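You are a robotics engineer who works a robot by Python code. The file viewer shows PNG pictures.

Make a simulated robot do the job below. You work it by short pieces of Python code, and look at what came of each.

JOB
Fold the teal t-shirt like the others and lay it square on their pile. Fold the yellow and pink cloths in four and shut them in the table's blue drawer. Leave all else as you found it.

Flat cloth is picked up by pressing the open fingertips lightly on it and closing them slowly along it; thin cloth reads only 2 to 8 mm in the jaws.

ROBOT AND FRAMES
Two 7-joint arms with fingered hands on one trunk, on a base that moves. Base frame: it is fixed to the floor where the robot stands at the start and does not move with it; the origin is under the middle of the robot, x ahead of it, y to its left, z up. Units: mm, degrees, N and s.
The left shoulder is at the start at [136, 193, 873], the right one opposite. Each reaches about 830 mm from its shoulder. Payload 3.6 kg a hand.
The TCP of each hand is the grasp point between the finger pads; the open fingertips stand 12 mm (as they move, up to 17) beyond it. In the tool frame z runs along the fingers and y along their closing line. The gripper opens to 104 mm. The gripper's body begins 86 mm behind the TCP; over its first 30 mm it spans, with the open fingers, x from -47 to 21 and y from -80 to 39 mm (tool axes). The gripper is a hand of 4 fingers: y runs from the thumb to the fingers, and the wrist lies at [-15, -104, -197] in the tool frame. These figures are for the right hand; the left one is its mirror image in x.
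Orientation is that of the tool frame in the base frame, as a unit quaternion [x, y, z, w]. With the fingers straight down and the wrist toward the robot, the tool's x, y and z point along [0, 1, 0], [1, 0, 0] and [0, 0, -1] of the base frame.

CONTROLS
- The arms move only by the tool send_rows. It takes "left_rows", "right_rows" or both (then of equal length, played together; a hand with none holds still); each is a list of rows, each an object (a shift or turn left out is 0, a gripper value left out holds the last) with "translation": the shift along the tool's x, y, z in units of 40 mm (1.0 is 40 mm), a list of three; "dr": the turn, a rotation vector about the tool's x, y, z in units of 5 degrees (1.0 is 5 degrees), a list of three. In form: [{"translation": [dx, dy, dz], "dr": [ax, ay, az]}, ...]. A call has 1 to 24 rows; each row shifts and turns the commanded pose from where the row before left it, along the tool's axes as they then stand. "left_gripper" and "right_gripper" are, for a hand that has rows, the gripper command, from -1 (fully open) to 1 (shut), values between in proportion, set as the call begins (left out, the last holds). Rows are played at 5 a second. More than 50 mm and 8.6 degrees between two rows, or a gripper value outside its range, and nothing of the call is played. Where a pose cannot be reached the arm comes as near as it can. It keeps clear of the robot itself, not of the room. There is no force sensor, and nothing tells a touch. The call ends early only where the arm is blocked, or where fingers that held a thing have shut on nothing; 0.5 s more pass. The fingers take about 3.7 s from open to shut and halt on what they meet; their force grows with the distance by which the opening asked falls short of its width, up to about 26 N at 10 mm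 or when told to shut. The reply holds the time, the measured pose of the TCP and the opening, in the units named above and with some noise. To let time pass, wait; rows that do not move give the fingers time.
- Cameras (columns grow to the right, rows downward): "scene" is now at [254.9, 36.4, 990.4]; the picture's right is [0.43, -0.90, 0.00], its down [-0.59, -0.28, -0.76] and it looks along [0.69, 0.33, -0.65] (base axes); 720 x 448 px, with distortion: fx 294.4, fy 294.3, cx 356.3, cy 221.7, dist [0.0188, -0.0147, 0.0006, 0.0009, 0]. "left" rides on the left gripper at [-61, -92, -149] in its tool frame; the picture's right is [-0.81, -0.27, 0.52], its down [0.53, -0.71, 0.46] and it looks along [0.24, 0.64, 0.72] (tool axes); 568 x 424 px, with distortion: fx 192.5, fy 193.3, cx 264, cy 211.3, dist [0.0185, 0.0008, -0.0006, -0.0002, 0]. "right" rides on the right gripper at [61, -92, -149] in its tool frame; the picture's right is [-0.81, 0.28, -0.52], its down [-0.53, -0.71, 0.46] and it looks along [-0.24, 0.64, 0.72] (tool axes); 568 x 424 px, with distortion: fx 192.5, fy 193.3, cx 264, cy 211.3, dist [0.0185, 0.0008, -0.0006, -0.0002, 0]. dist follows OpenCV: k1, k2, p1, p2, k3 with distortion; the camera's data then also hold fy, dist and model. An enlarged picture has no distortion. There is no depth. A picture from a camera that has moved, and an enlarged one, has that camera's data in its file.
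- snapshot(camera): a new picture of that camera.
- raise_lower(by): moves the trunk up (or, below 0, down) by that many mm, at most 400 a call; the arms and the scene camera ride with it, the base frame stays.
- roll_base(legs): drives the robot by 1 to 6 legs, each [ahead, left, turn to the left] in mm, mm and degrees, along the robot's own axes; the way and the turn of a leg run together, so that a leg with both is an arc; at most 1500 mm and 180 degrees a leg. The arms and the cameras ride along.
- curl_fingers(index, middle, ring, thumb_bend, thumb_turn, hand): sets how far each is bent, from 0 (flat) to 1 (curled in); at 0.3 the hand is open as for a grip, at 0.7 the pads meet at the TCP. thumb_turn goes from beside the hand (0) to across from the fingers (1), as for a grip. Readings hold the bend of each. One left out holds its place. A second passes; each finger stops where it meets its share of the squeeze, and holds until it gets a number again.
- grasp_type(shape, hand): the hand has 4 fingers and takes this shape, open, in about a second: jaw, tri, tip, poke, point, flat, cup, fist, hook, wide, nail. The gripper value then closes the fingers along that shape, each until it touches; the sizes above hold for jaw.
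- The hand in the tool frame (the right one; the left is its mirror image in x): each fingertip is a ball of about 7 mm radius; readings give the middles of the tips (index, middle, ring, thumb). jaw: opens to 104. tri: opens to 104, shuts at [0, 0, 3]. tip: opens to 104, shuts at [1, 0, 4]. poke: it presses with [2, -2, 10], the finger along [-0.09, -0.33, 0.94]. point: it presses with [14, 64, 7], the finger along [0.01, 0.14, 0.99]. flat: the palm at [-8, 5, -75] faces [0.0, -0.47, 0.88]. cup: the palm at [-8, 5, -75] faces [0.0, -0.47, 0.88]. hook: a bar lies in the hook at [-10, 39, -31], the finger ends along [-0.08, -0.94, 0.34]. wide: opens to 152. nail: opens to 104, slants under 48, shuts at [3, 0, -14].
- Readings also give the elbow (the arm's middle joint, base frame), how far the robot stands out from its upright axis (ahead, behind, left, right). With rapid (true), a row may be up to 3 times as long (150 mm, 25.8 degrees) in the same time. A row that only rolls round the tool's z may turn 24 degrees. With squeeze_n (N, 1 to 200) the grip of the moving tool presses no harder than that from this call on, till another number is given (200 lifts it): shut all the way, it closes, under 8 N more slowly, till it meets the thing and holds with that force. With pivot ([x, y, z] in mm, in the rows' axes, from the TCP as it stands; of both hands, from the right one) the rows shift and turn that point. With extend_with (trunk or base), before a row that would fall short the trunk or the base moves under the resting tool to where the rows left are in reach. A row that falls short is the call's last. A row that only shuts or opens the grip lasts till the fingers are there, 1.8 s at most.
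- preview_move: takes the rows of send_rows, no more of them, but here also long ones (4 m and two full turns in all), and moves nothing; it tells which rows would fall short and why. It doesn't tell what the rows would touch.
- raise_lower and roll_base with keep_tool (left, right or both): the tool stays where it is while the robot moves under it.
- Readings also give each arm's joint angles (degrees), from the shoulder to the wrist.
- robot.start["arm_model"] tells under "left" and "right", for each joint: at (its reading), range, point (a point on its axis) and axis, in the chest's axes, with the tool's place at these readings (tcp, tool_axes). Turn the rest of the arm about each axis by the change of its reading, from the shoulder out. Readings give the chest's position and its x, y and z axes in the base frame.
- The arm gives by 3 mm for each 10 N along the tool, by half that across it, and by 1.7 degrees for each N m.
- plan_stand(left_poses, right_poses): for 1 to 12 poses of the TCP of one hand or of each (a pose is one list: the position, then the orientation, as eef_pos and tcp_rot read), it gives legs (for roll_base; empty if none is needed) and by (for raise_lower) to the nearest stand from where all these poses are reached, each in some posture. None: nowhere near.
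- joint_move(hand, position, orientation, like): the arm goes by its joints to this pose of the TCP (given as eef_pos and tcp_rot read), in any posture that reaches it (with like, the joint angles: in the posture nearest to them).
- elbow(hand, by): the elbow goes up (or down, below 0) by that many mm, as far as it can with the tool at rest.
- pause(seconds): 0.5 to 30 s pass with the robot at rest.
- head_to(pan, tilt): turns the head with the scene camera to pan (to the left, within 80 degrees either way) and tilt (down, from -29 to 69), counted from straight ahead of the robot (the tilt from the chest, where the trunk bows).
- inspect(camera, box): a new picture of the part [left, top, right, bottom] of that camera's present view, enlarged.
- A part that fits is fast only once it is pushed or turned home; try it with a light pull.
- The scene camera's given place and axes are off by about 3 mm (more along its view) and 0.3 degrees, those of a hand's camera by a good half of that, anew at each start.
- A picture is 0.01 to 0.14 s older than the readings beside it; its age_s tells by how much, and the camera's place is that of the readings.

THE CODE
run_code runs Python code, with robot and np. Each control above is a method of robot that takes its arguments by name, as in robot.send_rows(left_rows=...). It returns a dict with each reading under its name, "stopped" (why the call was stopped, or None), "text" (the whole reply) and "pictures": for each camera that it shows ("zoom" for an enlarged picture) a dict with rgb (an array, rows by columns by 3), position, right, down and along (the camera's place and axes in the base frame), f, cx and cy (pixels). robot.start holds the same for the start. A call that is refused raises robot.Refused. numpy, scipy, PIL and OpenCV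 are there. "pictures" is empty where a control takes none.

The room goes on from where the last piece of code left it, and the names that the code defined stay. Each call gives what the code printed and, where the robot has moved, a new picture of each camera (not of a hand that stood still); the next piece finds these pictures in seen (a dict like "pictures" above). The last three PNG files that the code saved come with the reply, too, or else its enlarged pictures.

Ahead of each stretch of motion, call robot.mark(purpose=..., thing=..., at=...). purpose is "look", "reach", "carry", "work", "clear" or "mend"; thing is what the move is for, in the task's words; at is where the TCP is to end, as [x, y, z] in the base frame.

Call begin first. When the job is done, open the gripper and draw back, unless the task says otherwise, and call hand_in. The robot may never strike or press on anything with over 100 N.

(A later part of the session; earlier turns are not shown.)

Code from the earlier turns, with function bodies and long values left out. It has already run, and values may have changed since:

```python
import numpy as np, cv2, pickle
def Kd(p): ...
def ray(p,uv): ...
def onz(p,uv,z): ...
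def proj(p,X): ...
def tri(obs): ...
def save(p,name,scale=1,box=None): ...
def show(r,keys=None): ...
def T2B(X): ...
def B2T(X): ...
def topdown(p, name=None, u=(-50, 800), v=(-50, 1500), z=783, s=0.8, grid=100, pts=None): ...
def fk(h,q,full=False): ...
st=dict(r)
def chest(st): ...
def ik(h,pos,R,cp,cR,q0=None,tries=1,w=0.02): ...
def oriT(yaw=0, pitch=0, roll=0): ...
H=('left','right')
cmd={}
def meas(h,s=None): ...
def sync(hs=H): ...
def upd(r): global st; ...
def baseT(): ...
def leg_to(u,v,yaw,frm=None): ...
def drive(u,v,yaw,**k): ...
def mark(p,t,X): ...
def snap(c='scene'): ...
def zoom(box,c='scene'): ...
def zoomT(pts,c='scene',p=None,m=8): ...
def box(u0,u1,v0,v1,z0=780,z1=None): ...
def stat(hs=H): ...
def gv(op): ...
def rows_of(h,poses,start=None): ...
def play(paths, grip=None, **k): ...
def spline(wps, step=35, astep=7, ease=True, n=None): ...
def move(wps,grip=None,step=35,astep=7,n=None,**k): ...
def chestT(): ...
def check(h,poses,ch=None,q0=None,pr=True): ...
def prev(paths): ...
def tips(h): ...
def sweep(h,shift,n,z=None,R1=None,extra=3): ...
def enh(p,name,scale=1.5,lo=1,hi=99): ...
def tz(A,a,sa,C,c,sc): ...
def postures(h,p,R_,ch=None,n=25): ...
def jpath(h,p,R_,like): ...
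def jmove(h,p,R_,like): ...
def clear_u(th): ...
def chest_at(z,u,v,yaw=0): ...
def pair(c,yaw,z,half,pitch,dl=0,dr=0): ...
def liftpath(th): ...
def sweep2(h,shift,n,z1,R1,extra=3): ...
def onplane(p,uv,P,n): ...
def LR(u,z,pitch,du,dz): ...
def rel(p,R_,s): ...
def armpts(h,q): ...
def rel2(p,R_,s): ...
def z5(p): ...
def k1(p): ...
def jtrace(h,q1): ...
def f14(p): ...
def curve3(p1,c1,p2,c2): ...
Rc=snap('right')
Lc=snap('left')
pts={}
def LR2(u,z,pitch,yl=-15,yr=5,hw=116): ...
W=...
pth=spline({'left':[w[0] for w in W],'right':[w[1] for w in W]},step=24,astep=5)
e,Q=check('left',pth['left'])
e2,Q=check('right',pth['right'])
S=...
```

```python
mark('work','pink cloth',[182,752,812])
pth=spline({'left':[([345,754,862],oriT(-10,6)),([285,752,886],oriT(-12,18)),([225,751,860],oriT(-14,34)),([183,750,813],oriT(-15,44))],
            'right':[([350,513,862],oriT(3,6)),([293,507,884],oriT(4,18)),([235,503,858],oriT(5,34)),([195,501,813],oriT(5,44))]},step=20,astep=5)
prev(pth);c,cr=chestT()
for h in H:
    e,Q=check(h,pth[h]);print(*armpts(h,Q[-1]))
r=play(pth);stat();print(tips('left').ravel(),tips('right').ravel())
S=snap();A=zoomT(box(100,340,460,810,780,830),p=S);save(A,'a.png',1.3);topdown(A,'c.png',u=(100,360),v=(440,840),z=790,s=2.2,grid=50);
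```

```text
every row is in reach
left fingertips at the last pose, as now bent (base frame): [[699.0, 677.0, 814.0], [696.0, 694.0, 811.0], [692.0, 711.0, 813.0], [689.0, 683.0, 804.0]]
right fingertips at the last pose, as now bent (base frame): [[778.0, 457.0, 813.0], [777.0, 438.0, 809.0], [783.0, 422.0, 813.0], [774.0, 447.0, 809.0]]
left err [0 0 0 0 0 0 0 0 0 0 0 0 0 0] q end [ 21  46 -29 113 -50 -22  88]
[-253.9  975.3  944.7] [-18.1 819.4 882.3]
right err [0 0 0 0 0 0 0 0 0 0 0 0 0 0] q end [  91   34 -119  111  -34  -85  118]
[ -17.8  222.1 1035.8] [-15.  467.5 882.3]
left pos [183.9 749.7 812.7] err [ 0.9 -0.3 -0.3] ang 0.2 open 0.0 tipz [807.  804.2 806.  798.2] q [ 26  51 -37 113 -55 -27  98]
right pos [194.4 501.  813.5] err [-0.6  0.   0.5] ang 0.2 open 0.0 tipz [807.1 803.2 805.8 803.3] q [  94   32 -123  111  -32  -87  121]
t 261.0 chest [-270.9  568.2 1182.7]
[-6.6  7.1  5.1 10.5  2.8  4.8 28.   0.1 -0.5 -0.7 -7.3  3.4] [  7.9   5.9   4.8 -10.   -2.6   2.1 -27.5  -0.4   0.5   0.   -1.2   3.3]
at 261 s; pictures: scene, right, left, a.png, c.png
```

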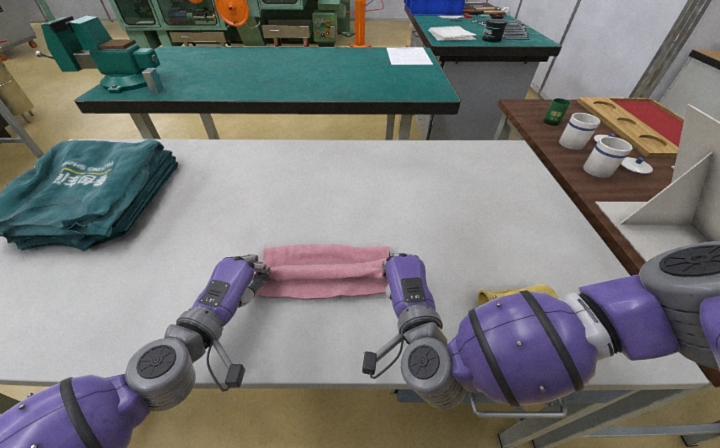

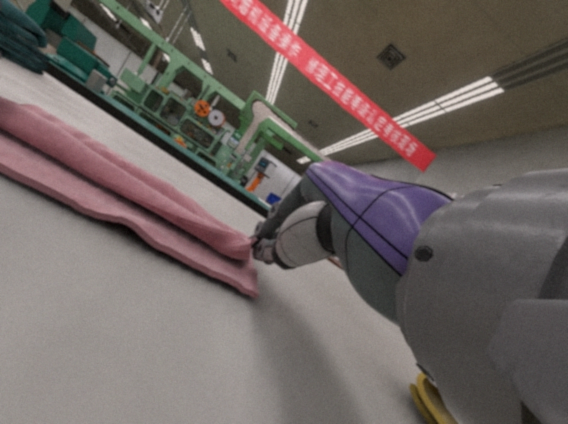

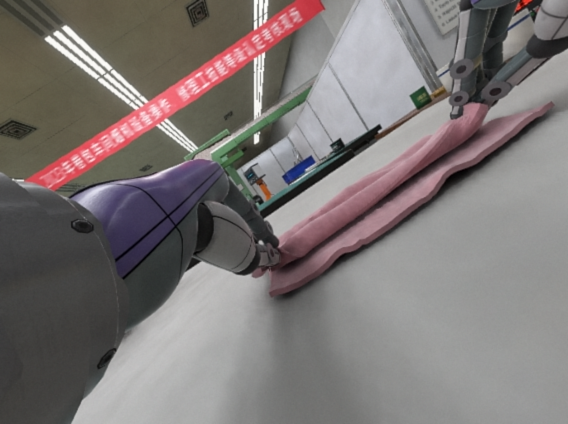

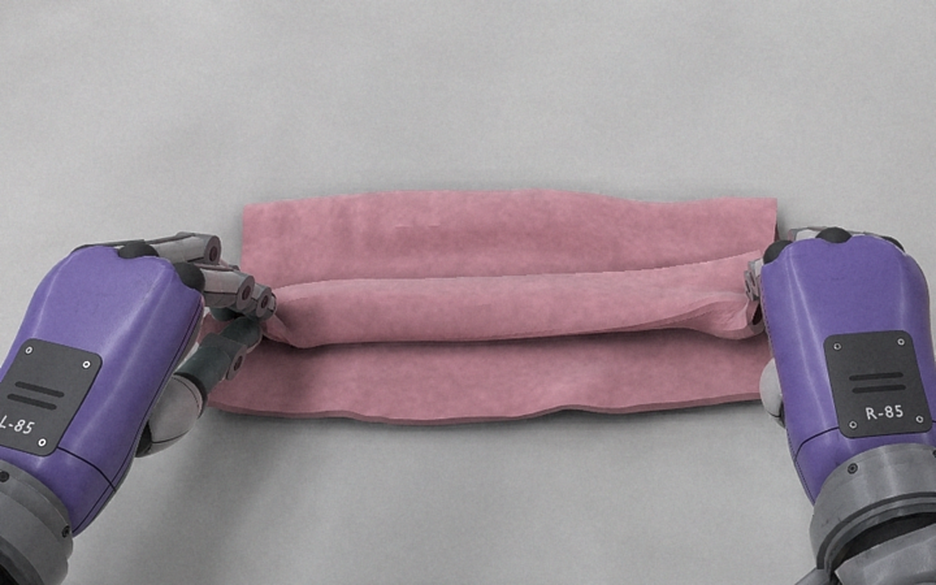

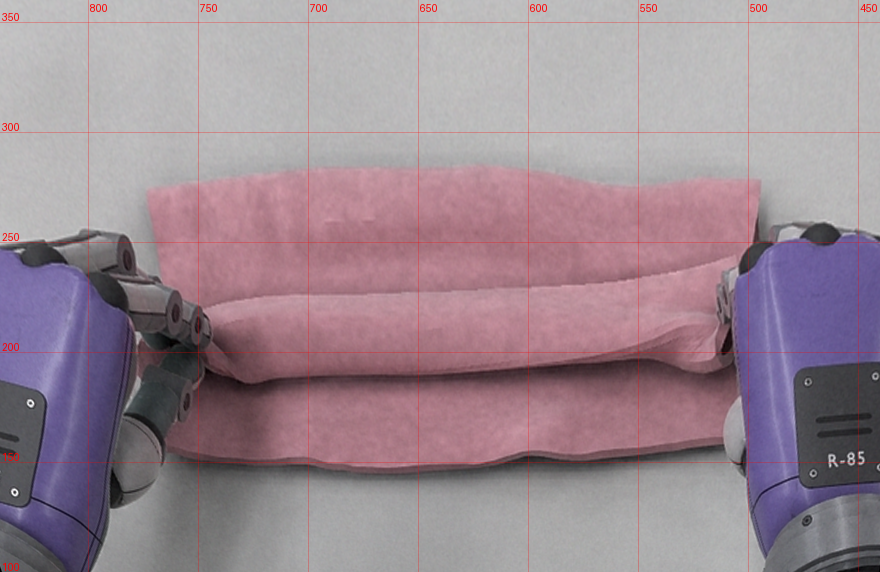

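```python
RL=oriT(-15,62);RR=oriT(5,62)
pth=spline({'left':[([191,745,842],RL)],'right':[([202,506,842],RR)]},step=9,astep=5)
prev(pth);c,cr=chestT()
for h in H:
    e,Q=check(h,pth[h]);print(*armpts(h,Q[-1]))
r=play(pth);stat()
S=snap();A=zoomT(box(100,340,460,810,780,830),p=S);save(A,'a.png',1.3)
```

```text
every row is in reach
left fingertips at the last pose, as now bent (base frame): [[709.0, 675.0, 846.0], [707.0, 692.0, 842.0], [701.0, 709.0, 842.0], [701.0, 680.0, 834.0]]
right fingertips at the last pose, as now bent (base frame): [[782.0, 464.0, 845.0], [782.0, 445.0, 838.0], [788.0, 429.0, 842.0], [780.0, 454.0, 839.0]]
left err [0 0 0 0 0 0] q end [  25   47  -38  106 -100  -35  136]
[-240.7  975.   944.9] [-20.7 817.3 842.3]
right err [0 0 0 0 0 0] q end [  90   28 -126  104  -49  -98  125]
[  -8.7  247.7 1025.7] [-19.  471.6 842.4]
left pos [191.  744.  842.3] err [-0.  -1.   0.3] ang 0.4 open 0.0 tipz [839.2 835.6 835.7 827.9] q [  21   42  -31  106 -106  -30  139]
right pos [201.3 505.1 841.6] err [-0.7 -0.9 -0.4] ang 0.3 open 0.0 tipz [837.5 831.3 834.1 832. ] q [  85   31 -119  104  -53  -94  122]
t 262.6 chest [-271.   568.2 1182.8]
at 263 s; pictures: scene, right, left, a.png
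```

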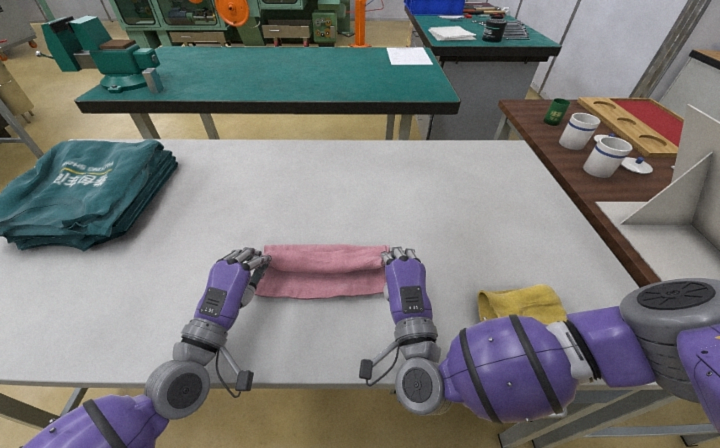

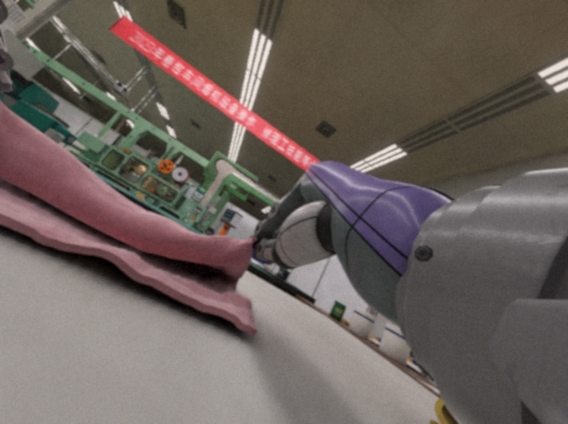

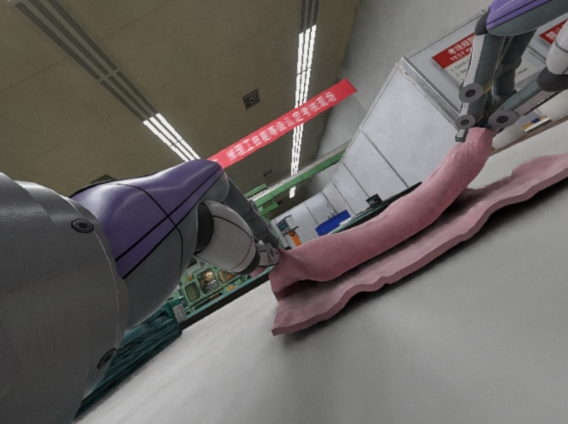

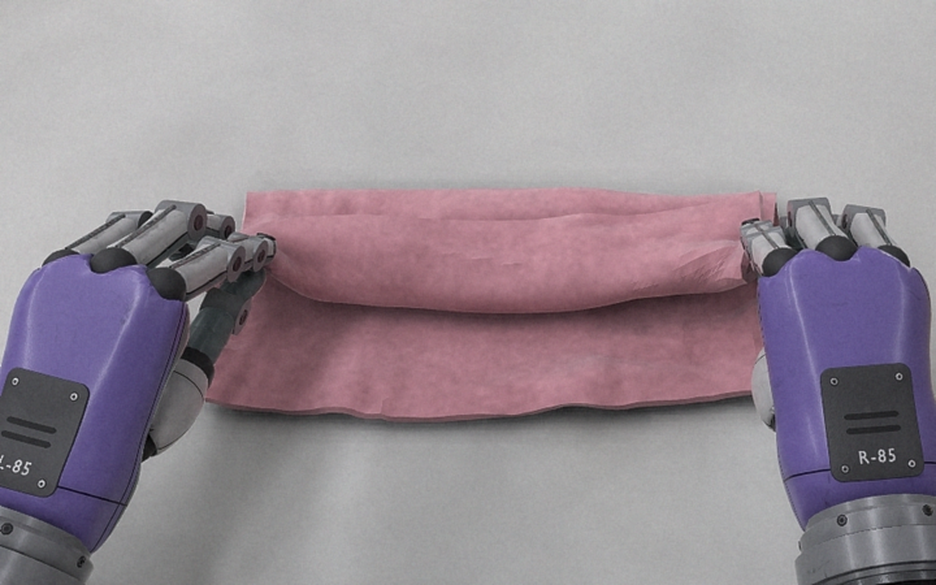

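```python
RL=oriT(-15,50);RR=oriT(5,50)
r=move({'left':[([180,749,818],RL)],'right':[([188,502,818],RR)]},step=10,astep=5)
mark('clear','pink cloth',[120,770,860])
pl,Rl=cmd['left'];pr,Rr_=cmd['right']
def rel3(p,R_,s): return [(p+[-1,0,1],R_),(p+[-4,0,3],R_),(p+[-10,0,4],R_),(p+[-20,1*s,4],R_),(p+[-34,3*s,5],R_),(p+[-48,8*s,10],R_),(p+[-58,16*s,25],R_),(p+[-62,22*s,42],R_)]
r=play({'left':rel3(pl,Rl,1),'right':rel3(pr,Rr_,-1)},grip={'left':gv(26),'right':gv(26)});stat()
S=snap();A=zoomT(box(100,340,460,810,780,830),p=S);save(A,'a.png',1.3);topdown(A,'c.png',u=(100,360),v=(440,840),z=790,s=2.2,grid=50);
```

```text
left pos [118.  770.3 859.6] err [ 0.  -0.7 -0.4] ang 0.1 open 28.3 tipz [864.9 865.6 869.1 835.5] q [  0  50 -15 126 -73 -23 108]
right pos [125.1 479.7 860.1] err [-0.9 -0.3  0.1] ang 0.3 open 27.0 tipz [865.4 865.9 869.1 834.4] q [  84   42 -118  127  -49  -95  110]
t 266.4 chest [-271.2  568.2 1183.6]
at 266 s; pictures: scene, right, left, a.png, c.png
```

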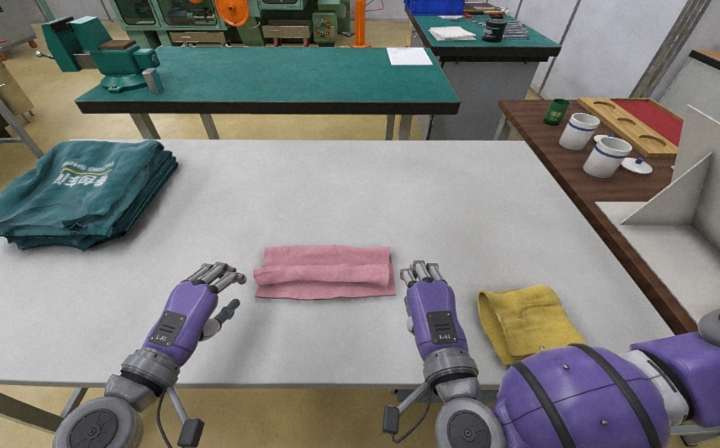

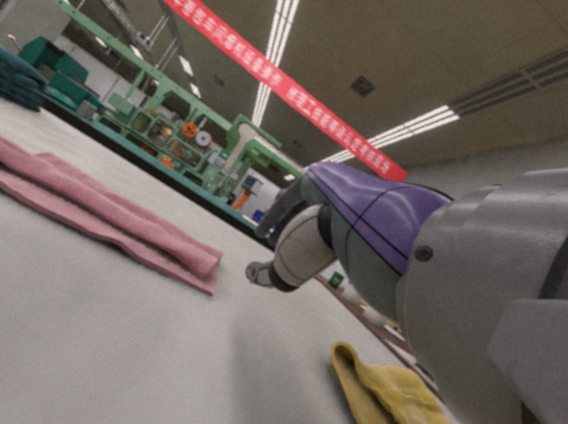

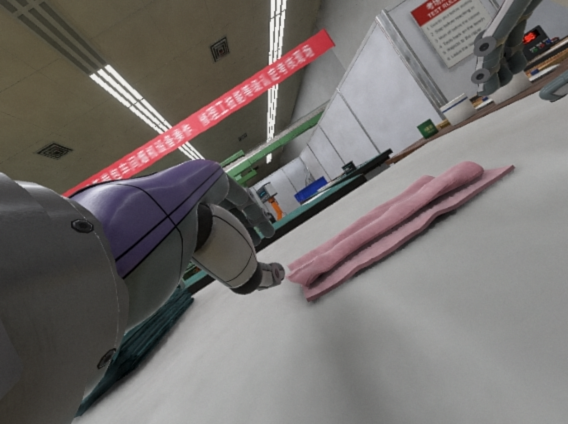

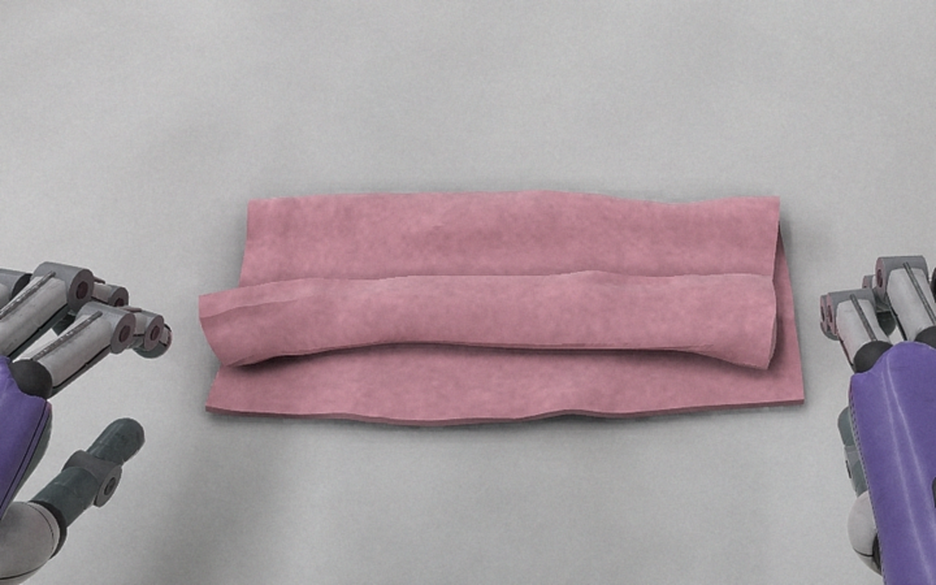

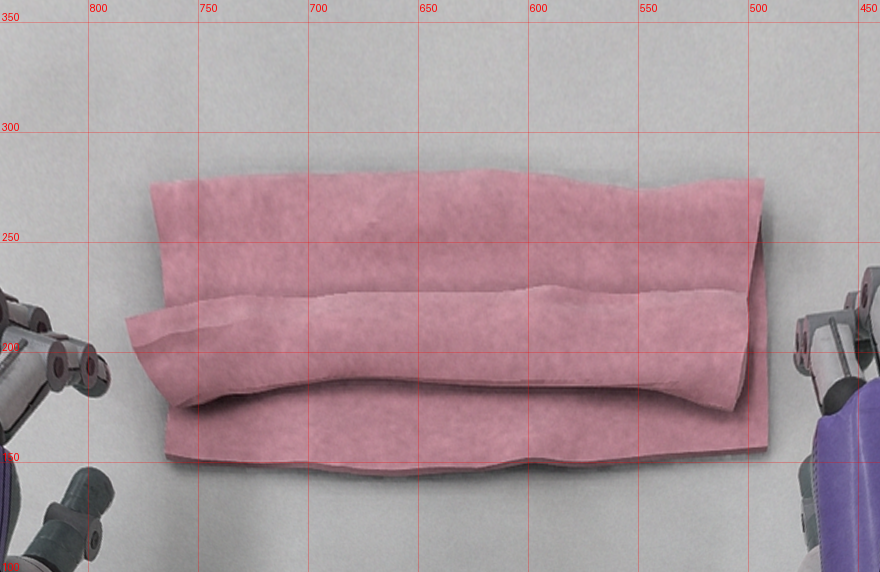

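```python
E1=zoom([340,235,410,305]);E2=zoom([140,205,240,305],'right');E3=zoom([275,225,375,310],'left')
save(E1,'a.png',1.4);save(E2,'b.png',1.6);save(E3,'c.png',1.6)
```

```text
at 266 s; pictures: a.png, b.png, c.png
```

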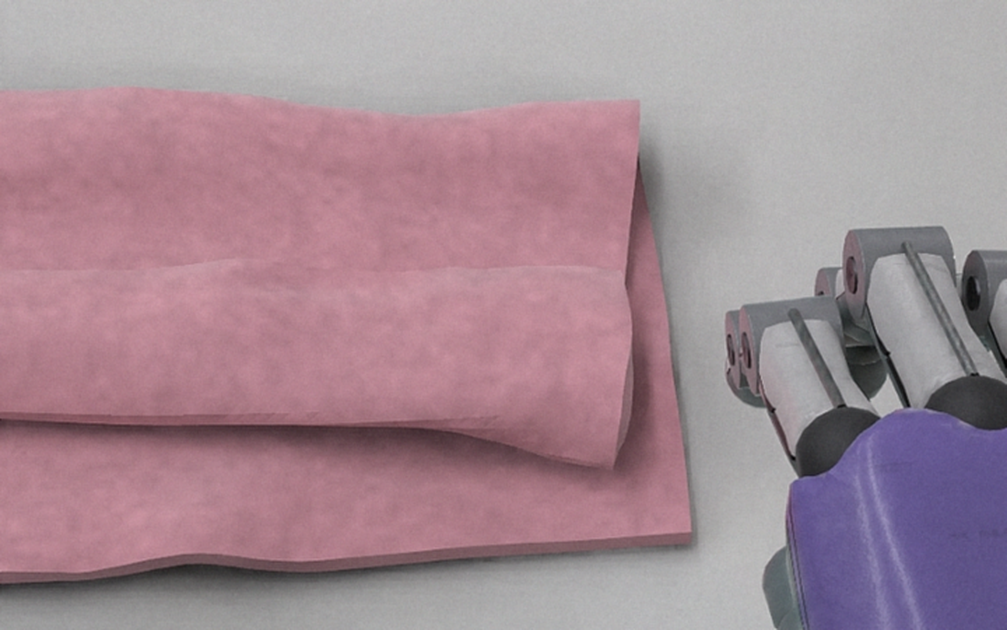

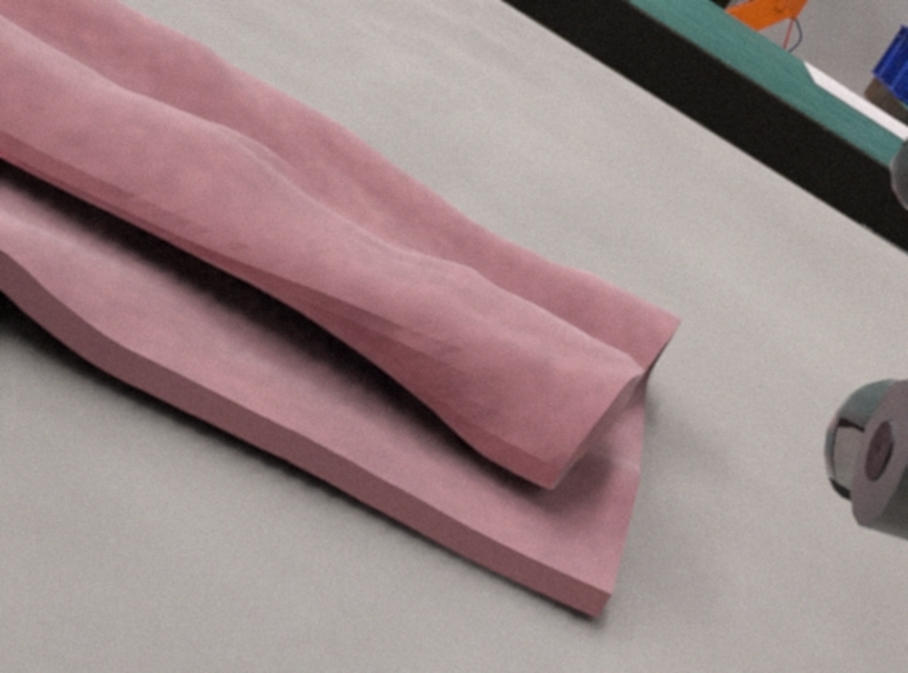

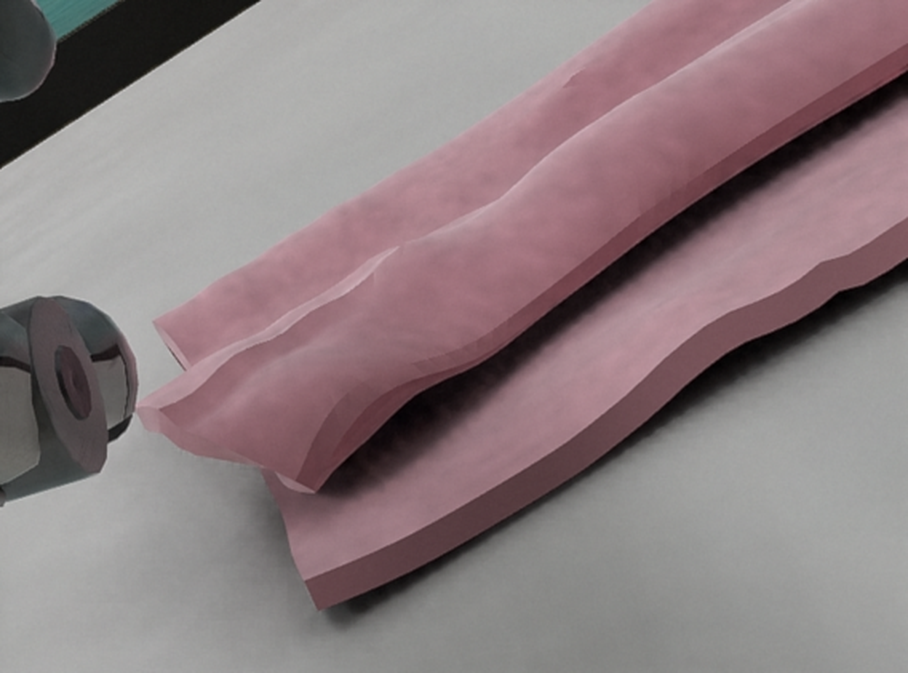

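```python
print(B2T(tri([(E1,f14((625,272))),(E2,(np.array((641,372))+.5)/1.6-.5)])[0]),B2T(tri([(E1,f14((612,467))),(E2,(np.array((552,488))+.5)/1.6-.5)])[0]),B2T(tri([(E1,f14((690,533))),(E2,(np.array((610,595))+.5)/1.6-.5)])[0]),B2T(tri([(E1,f14((639,101))),(E2,(np.array((680,320))+.5)/1.6-.5)])[0]))
RL=oriT(-8,-10);RR=oriT(8,-10)
pth=spline({'left':[([165,735,885],oriT(-12,22)),([188,712,850],oriT(-9,-4)),([186,712,830],RL)],'right':[([168,520,885],oriT(7,22)),([188,555,850],oriT(8,-4)),([186,555,830],RR)]},step=25,astep=7)
prev(pth)
for h in H: e,Q=check(h,pth[h])
mark('mend','pink cloth',[186,712,830])
r=play(pth,grip={'left':gv(100),'right':gv(100)})
r=move({'left':[([184,712,815],RL)],'right':[([184,555,815],RR)]},step=5);stat()
for h in H: p,R_=meas(h); print(h,(tips(h)@R_.T+p).ravel())
ZR=zoom([100,120,320,330],'right');ZL=zoom([210,120,430,330],'left')
```

```text
[217.1 500.3 801.9] [172.2 506.2 791.4] [158.4 490.  786.8] [268.4 493.5 801.7]
every row is in reach
left fingertips at the last pose, as now bent (base frame): [[725.0, 644.0, 822.0], [723.0, 661.0, 822.0], [722.0, 677.0, 826.0], [685.0, 644.0, 830.0]]
right fingertips at the last pose, as now bent (base frame): [[764.0, 510.0, 822.0], [771.0, 494.0, 822.0], [779.0, 479.0, 826.0], [730.0, 488.0, 830.0]]
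left err [0 0 0 0 0 0 0 0 0 0 0] q end [ 68  40 -50 109  38 -83  43]
right err [0 0 0 0 0 0 0 0 0 0 0] q end [103  26 -96 101  48 -72  75]
left pos [184.7 711.9 815.2] err [ 0.7 -0.1  0.2] ang 0.1 open 97.2 tipz [795.6 794.3 796.6 816.3] q [ 67  40 -51 108  37 -81  43]
right pos [183.9 555.  814.7] err [-0.1 -0.  -0.3] ang 0.2 open 97.9 tipz [795.  794.1 798.1 815.9] q [101  26 -97 101  46 -71  76]
t 270.5 chest [-271.   568.3 1182.8]
left [237.4 698.6 802.6 240.5 714.3 801.3 245.2 731.5 803.6 128.1 719.6 823.3]
right [238.3 569.1 802.  240.7 551.8 801.1 242.7 534.5 805.1 126.8 547.4 822.9]
at 271 s; pictures: scene, right, left, 375_zoom.png, 376_zoom.png
```

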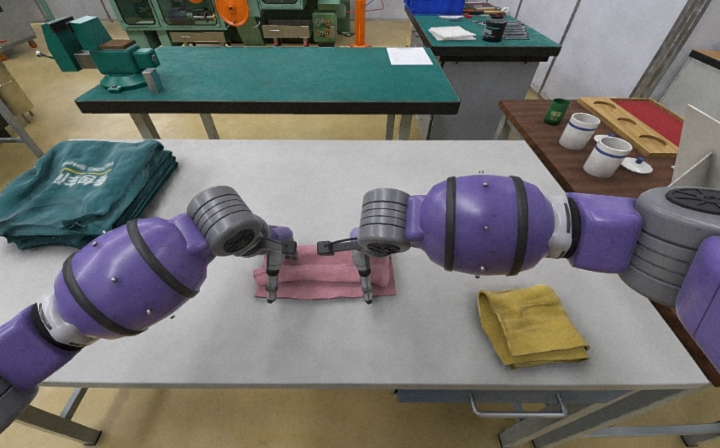

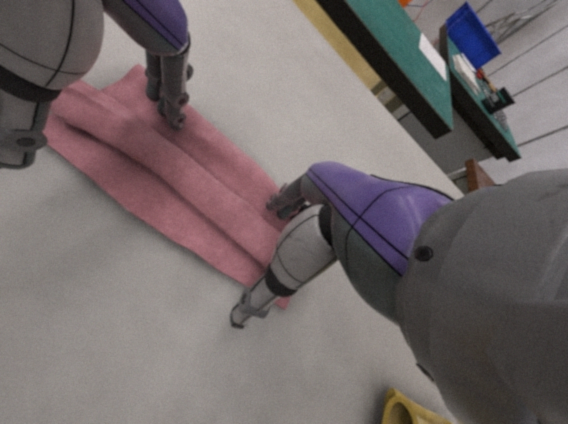

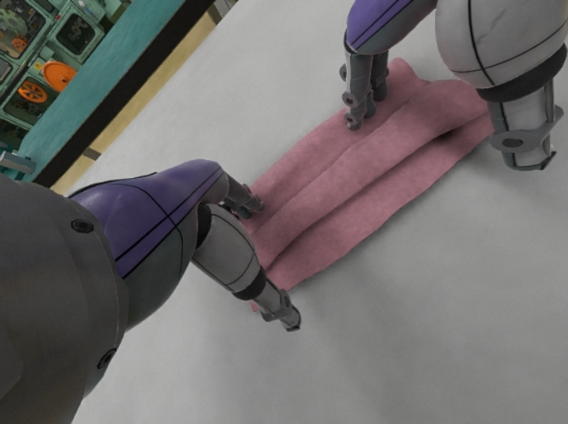

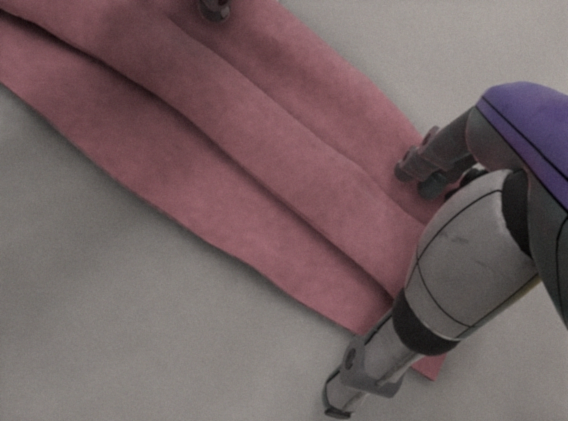

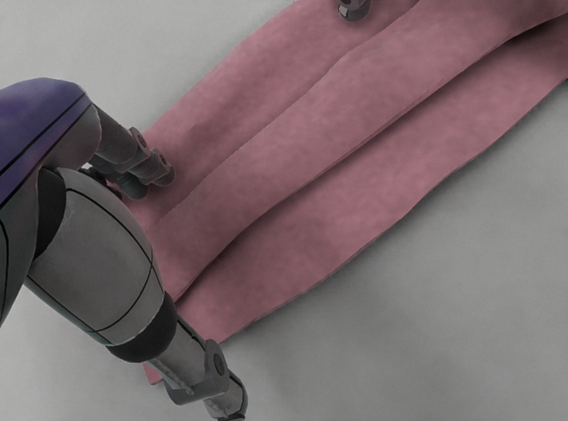

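```python
mark('mend','pink cloth',[80,712,816])
pth=spline({'left':[([172,712,812.5],RL),([120,712,812.5],RL),([82,712,814],RL)],'right':[([172,555,812.5],RR),([120,555,812.5],RR),([82,555,814],RR)]},step=10)
prev(pth);r=play(pth);stat()
S=snap();A=zoomT(box(100,340,460,810,780,830),p=S);save(A,'a.png',1.3)
```

```text
every row is in reach
left fingertips at the last pose, as now bent (base frame): [[660.0, 620.0, 801.0], [659.0, 637.0, 800.0], [658.0, 654.0, 803.0], [549.0, 610.0, 822.0]]
right fingertips at the last pose, as now bent (base frame): [[698.0, 495.0, 801.0], [705.0, 480.0, 800.0], [712.0, 465.0, 804.0], [597.0, 443.0, 822.0]]
left pos [ 82.7 711.9 813.7] err [ 0.7 -0.1 -0.3] ang 0.3 open 97.2 tipz [794.3 793.  795.3 814.6] q [ 56  50 -52 130  31 -85  55]
right pos [ 82.  554.3 813.9] err [-0.  -0.7 -0.1] ang 0.2 open 97.9 tipz [794.2 793.3 797.3 815.1] q [  99   30 -100  122   38  -82   91]
t 273.4 chest [-270.9  568.2 1182.5]
at 273 s; pictures: scene, right, left, a.png
```

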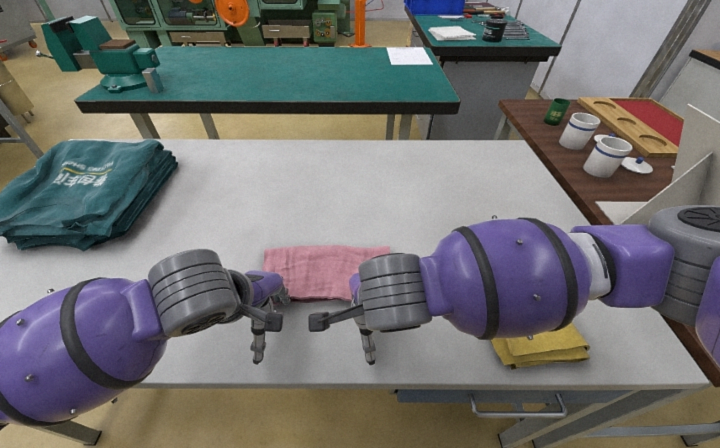

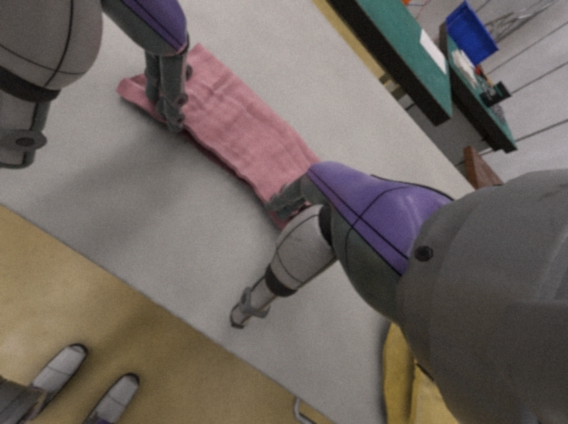

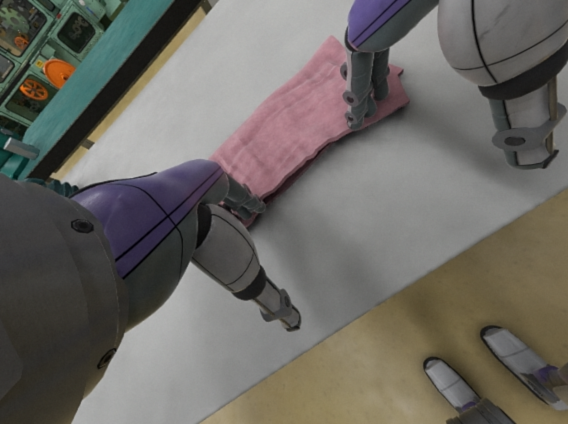

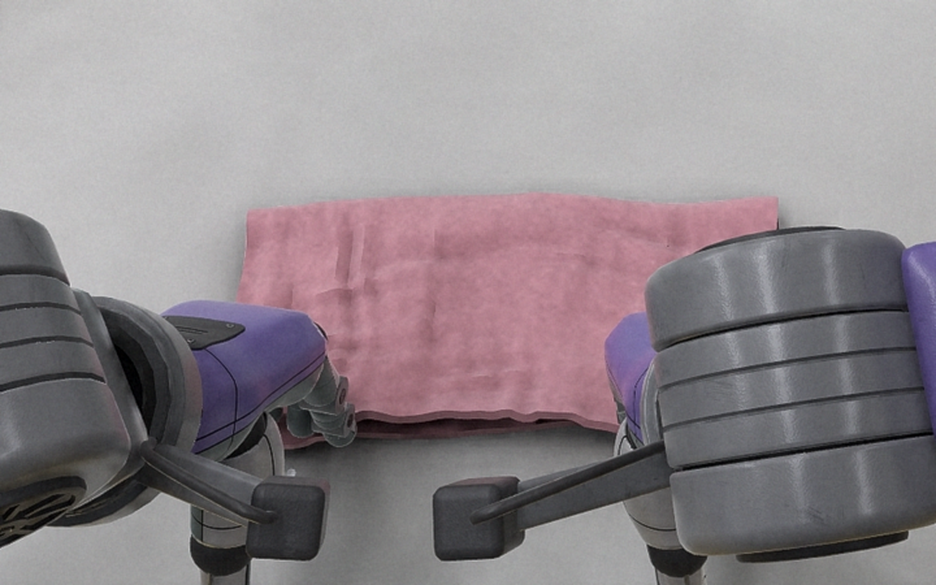

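```python
pth=spline({'left':[([85,715,850],oriT(-12,-6)),([130,720,900],oriT(-45,0))],'right':[([85,540,850],oriT(9,0)),([55,370,895],oriT(18,35))]},step=28,astep=7)
prev(pth)
for h in H: e,Q=check(h,pth[h])
mark('reach','pink cloth',[130,720,900])
r=play(pth,grip={'left':gv(50),'right':gv(40)});stat()
S=snap();A=zoomT(box(100,340,460,810,780,830),p=S);save(A,'a.png',1.3);topdown(A,'c.png',u=(100,360),v=(440,840),z=790,s=2.2,grid=50);
```

```text
right hand would fall short: row 6, 7, 8, 9, 10 (row 6: joint 4 at its end (1 is at the shoulder); short by 26.0 mm and 5.0 degrees; the last pose is in reach with the trunk moved by 50.0 mm; with extend_with the robot looks for a place from which the rows are in reach)
left fingertips at the last pose, as now bent (base frame): [[695.0, 608.0, 896.0], [705.0, 622.0, 896.0], [714.0, 636.0, 899.0], [599.0, 667.0, 898.0]]
right fingertips at the last pose, as now bent (base frame): [[712.0, 314.0, 925.0], [722.0, 301.0, 925.0], [730.0, 285.0, 928.0], [637.0, 256.0, 860.0]]
left err [0 0 0 0 0 0 0 0 0 0] q end [ 67  59 -45 125  64 -66   9]
right err [ 0  0  0  0 11 26 34 33 24 18] q end [ 18  86 -45 142 -52 -44 112]
left pos [104.5 718.8 888.6] err [-25.5  -1.2 -11.4] ang 15.1 open 49.9 tipz [876.2 875.4 879.5 879.9] q [ 63  58 -45 133  50 -73  32]
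right pos [ 82.2 490.4 876.3] err [ 27.2 120.4 -18.7] ang 21.5 open 40.0 tipz [871.8 872.6 876.2 859.7] q [ 100   49 -107  144    6  -82   94]
t 275.1 chest [-270.8  568.3 1182.4]
at 275 s; pictures: scene, right, left, a.png, c.png
```

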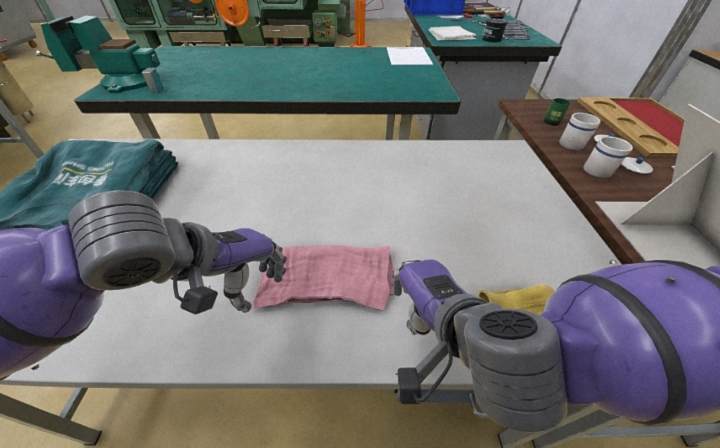

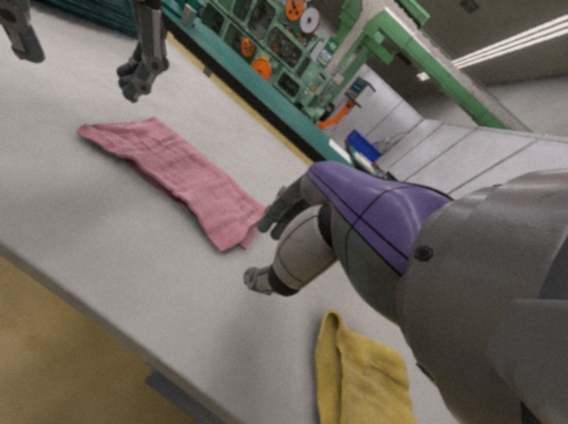

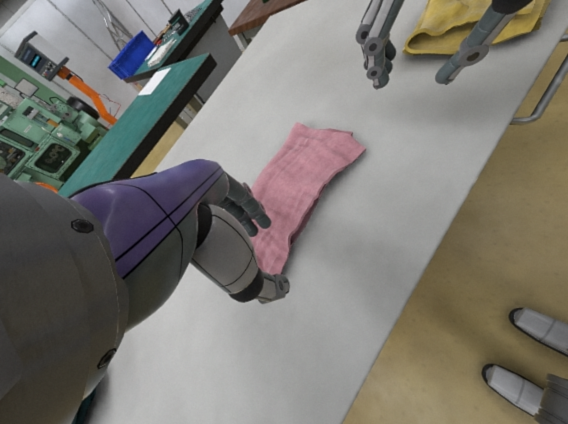

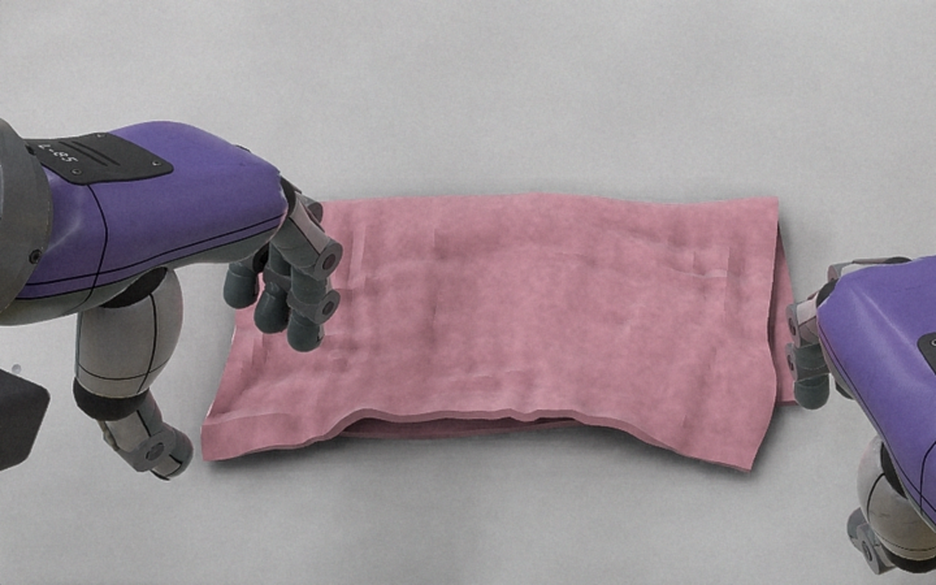

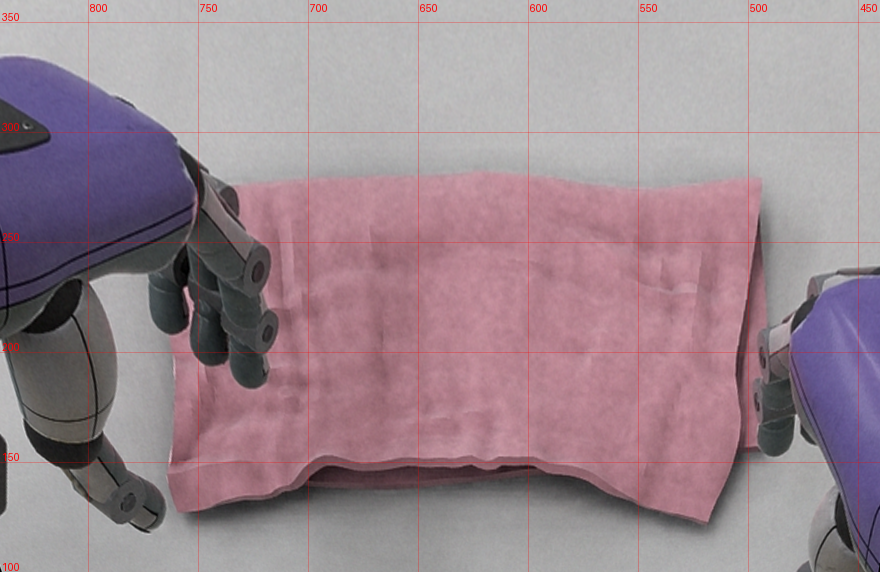

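```python
_play=play
def play(paths,grip=None,**k):
    r=_play(paths,grip,**k)
    for h in paths:
        if np.linalg.norm(meas(h)[0]-cmd[h][0])>8:
            print('RESYNC',h,meas(h)[0]-cmd[h][0]); sync(list(paths)); break
    return r
sync()
RL=oriT(-10,10);RR=oriT(10,10)
pth=spline({'left':[([215,728,868],oriT(-18,6)),([262,738,830],RL),([264,738,804],RL)],'right':[([200,510,865],oriT(10,12)),([260,525,830],RR),([262,526,804],RR)]},step=22)
prev(pth)
mark('mend','pink cloth',[288,738,804])
r=play(pth,grip={'left':gv(50),'right':gv(50)});stat()
r=move({'left':[([284,738,804],RL)],'right':[([287,526,804],RR)]},step=5);stat()
S=snap();A=zoomT(box(100,340,460,810,780,830),p=S);topdown(A,'c.png',u=(100,360),v=(440,840),z=786,s=2.2,grid=50);
```

```text
every row is in reach
left fingertips at the last pose, as now bent (base frame): [[805.0, 692.0, 805.0], [803.0, 708.0, 805.0], [802.0, 724.0, 809.0], [741.0, 691.0, 795.0]]
right fingertips at the last pose, as now bent (base frame): [[851.0, 508.0, 805.0], [859.0, 493.0, 806.0], [867.0, 478.0, 810.0], [807.0, 479.0, 797.0]]
left pos [263.4 737.6 804.1] err [-0.6 -0.4  0.1] ang 0.2 open 49.9 tipz [798.7 798.1 802.6 788.2] q [ 61  41 -47 100  24 -55  39]
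right pos [261.8 526.5 804.9] err [-0.2  0.5  0.9] ang 0.2 open 49.0 tipz [799.  799.7 804.3 789.2] q [ 101   30 -104   97   22  -56   85]
t 278.0 chest [-271.   568.2 1182.1]
left pos [283.3 737.8 804.4] err [-0.7 -0.2  0.4] ang 0.2 open 49.9 tipz [799.  798.4 802.9 788.5] q [ 63  39 -47  95  25 -54  36]
right pos [286.7 526.6 805.5] err [-0.3  0.6  1.5] ang 0.1 open 50.4 tipz [799.5 800.3 804.8 789.1] q [ 102   28 -103   90   24  -52   82]
t 279.8 chest [-271.   568.3 1182. ]
at 280 s; pictures: scene, right, left, c.png
```

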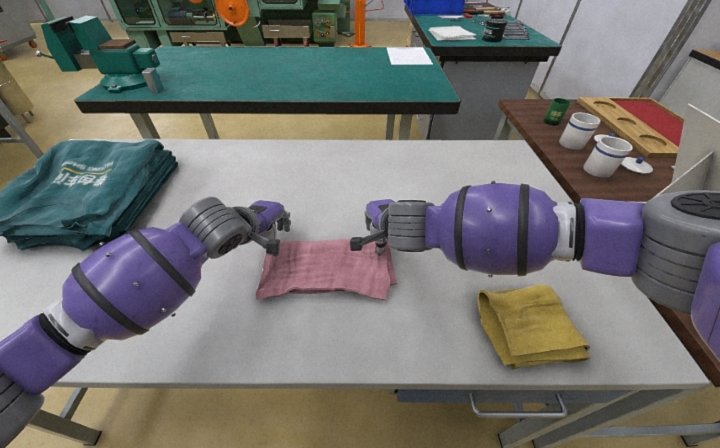

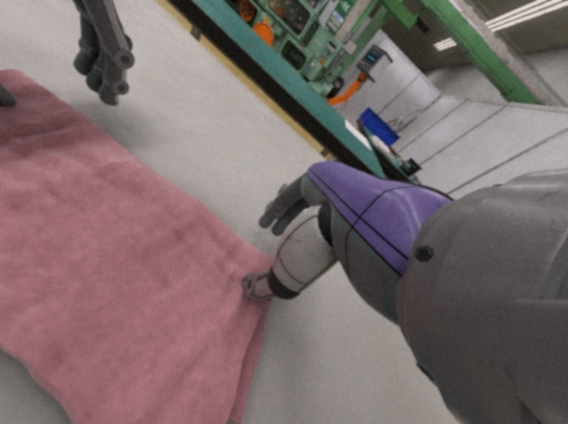

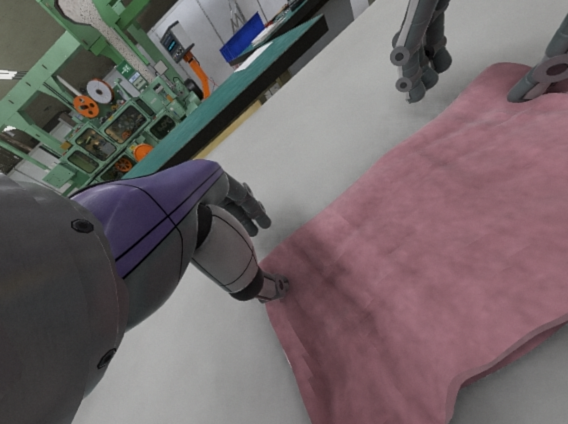

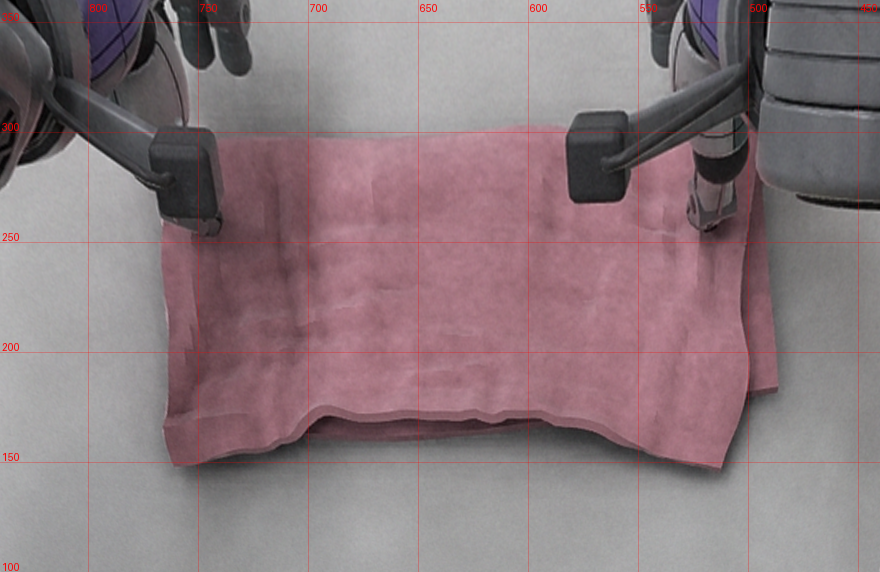

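```python
RL=oriT(-5,10);RR=oriT(5,10)
pth=spline({'left':[([275,738,825],oriT(-9,10)),([165,741,828],RL),([152,742,812],RL),([152,742,792.5],RL)],'right':[([277,526,825],oriT(9,10)),([167,531,828],RR),([154,532,812],RR),([154,532,792.5],RR)]},step=22)
prev(pth)
mark('mend','pink cloth',[152,742,793])
r=play(pth,grip={'left':gv(40),'right':gv(40)});stat()
r=play({'left':sweep2('left',18,6,793,oriT(-5,20)),'right':sweep2('right',18,6,793,oriT(5,20))},grip={'left':1,'right':1},squeeze_n=24)
stat();print(tips('left').ravel(),tips('right').ravel())
r=move({'left':[([182,742,815],oriT(-5,22)),([212,742,845],oriT(-5,24))],'right':[([186,531,815],oriT(5,22)),([218,528,845],oriT(5,24))]},step=14)
stat();print(tips('left').ravel(),tips('right').ravel())
S=snap();A=zoomT(box(100,340,460,810,780,850),p=S);save(A,'a.png',1.3)
```

```text
every row is in reach
left fingertips at the last pose, as now bent (base frame): [[697.0, 667.0, 794.0], [693.0, 683.0, 794.0], [691.0, 699.0, 797.0], [632.0, 660.0, 783.0]]
right fingertips at the last pose, as now bent (base frame): [[753.0, 483.0, 795.0], [759.0, 468.0, 795.0], [765.0, 452.0, 799.0], [695.0, 454.0, 785.0]]
left pos [150.8 741.7 796.1] err [-1.2 -0.3  3.6] ang 0.2 open 40.0 tipz [789.9 789.6 793.4 781.7] q [ 44  51 -46 123   9 -64  57]
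right pos [153.  533.2 796.1] err [-1.   1.2  3.6] ang 0.7 open 40.7 tipz [790.4 789.8 793.3 782.6] q [  95   33 -106  117   11  -76   98]
t 282.3 chest [-272.1  568.1 1182.6]
left pos [169.8 739.7 797.2] err [-0.1 -0.7  4.2] ang 0.2 open 0.0 tipz [787.4 786.8 789.5 781.8] q [ 39  49 -44 122  -6 -55  62]
right pos [171.1 534.1 795.2] err [-0.9  0.6  2.2] ang 0.4 open 0.0 tipz [785.2 784.6 788.5 785.3] q [  93   32 -109  115   -3  -78  103]
t 284.6 chest [-271.6  568.  1182.8]
[ -6.4   4.4   4.6  10.7   4.2   5.1  26.6   0.2   0.8   0.  -13.8   3.9] [  6.2   2.3   4.  -11.3  -1.2   3.4 -27.7  -0.3  -0.5  -0.2  -3.5   1.8]
left pos [211.9 741.6 845. ] err [-0.1 -0.4 -0. ] ang 0.2 open 0.0 tipz [835.5 835.3 837.5 829.8] q [ 46  48 -42 121  -1 -56  58]
right pos [217.6 528.4 846.1] err [-0.4  0.4  1.1] ang 0.4 open 0.0 tipz [837.3 838.  840.5 836.8] q [  98   34 -105  115    0  -75  100]
t 286.6 chest [-271.1  568.2 1183.1]
[ -6.4   4.6   4.8  10.4   3.9   4.7  26.6   0.2   0.8   0.9 -10.4   4.4] [  6.6   3.6   3.6 -10.3   3.    2.5 -28.1   3.9   0.2  -0.4  -4.    0.8]
at 287 s; pictures: scene, right, left, a.png
```

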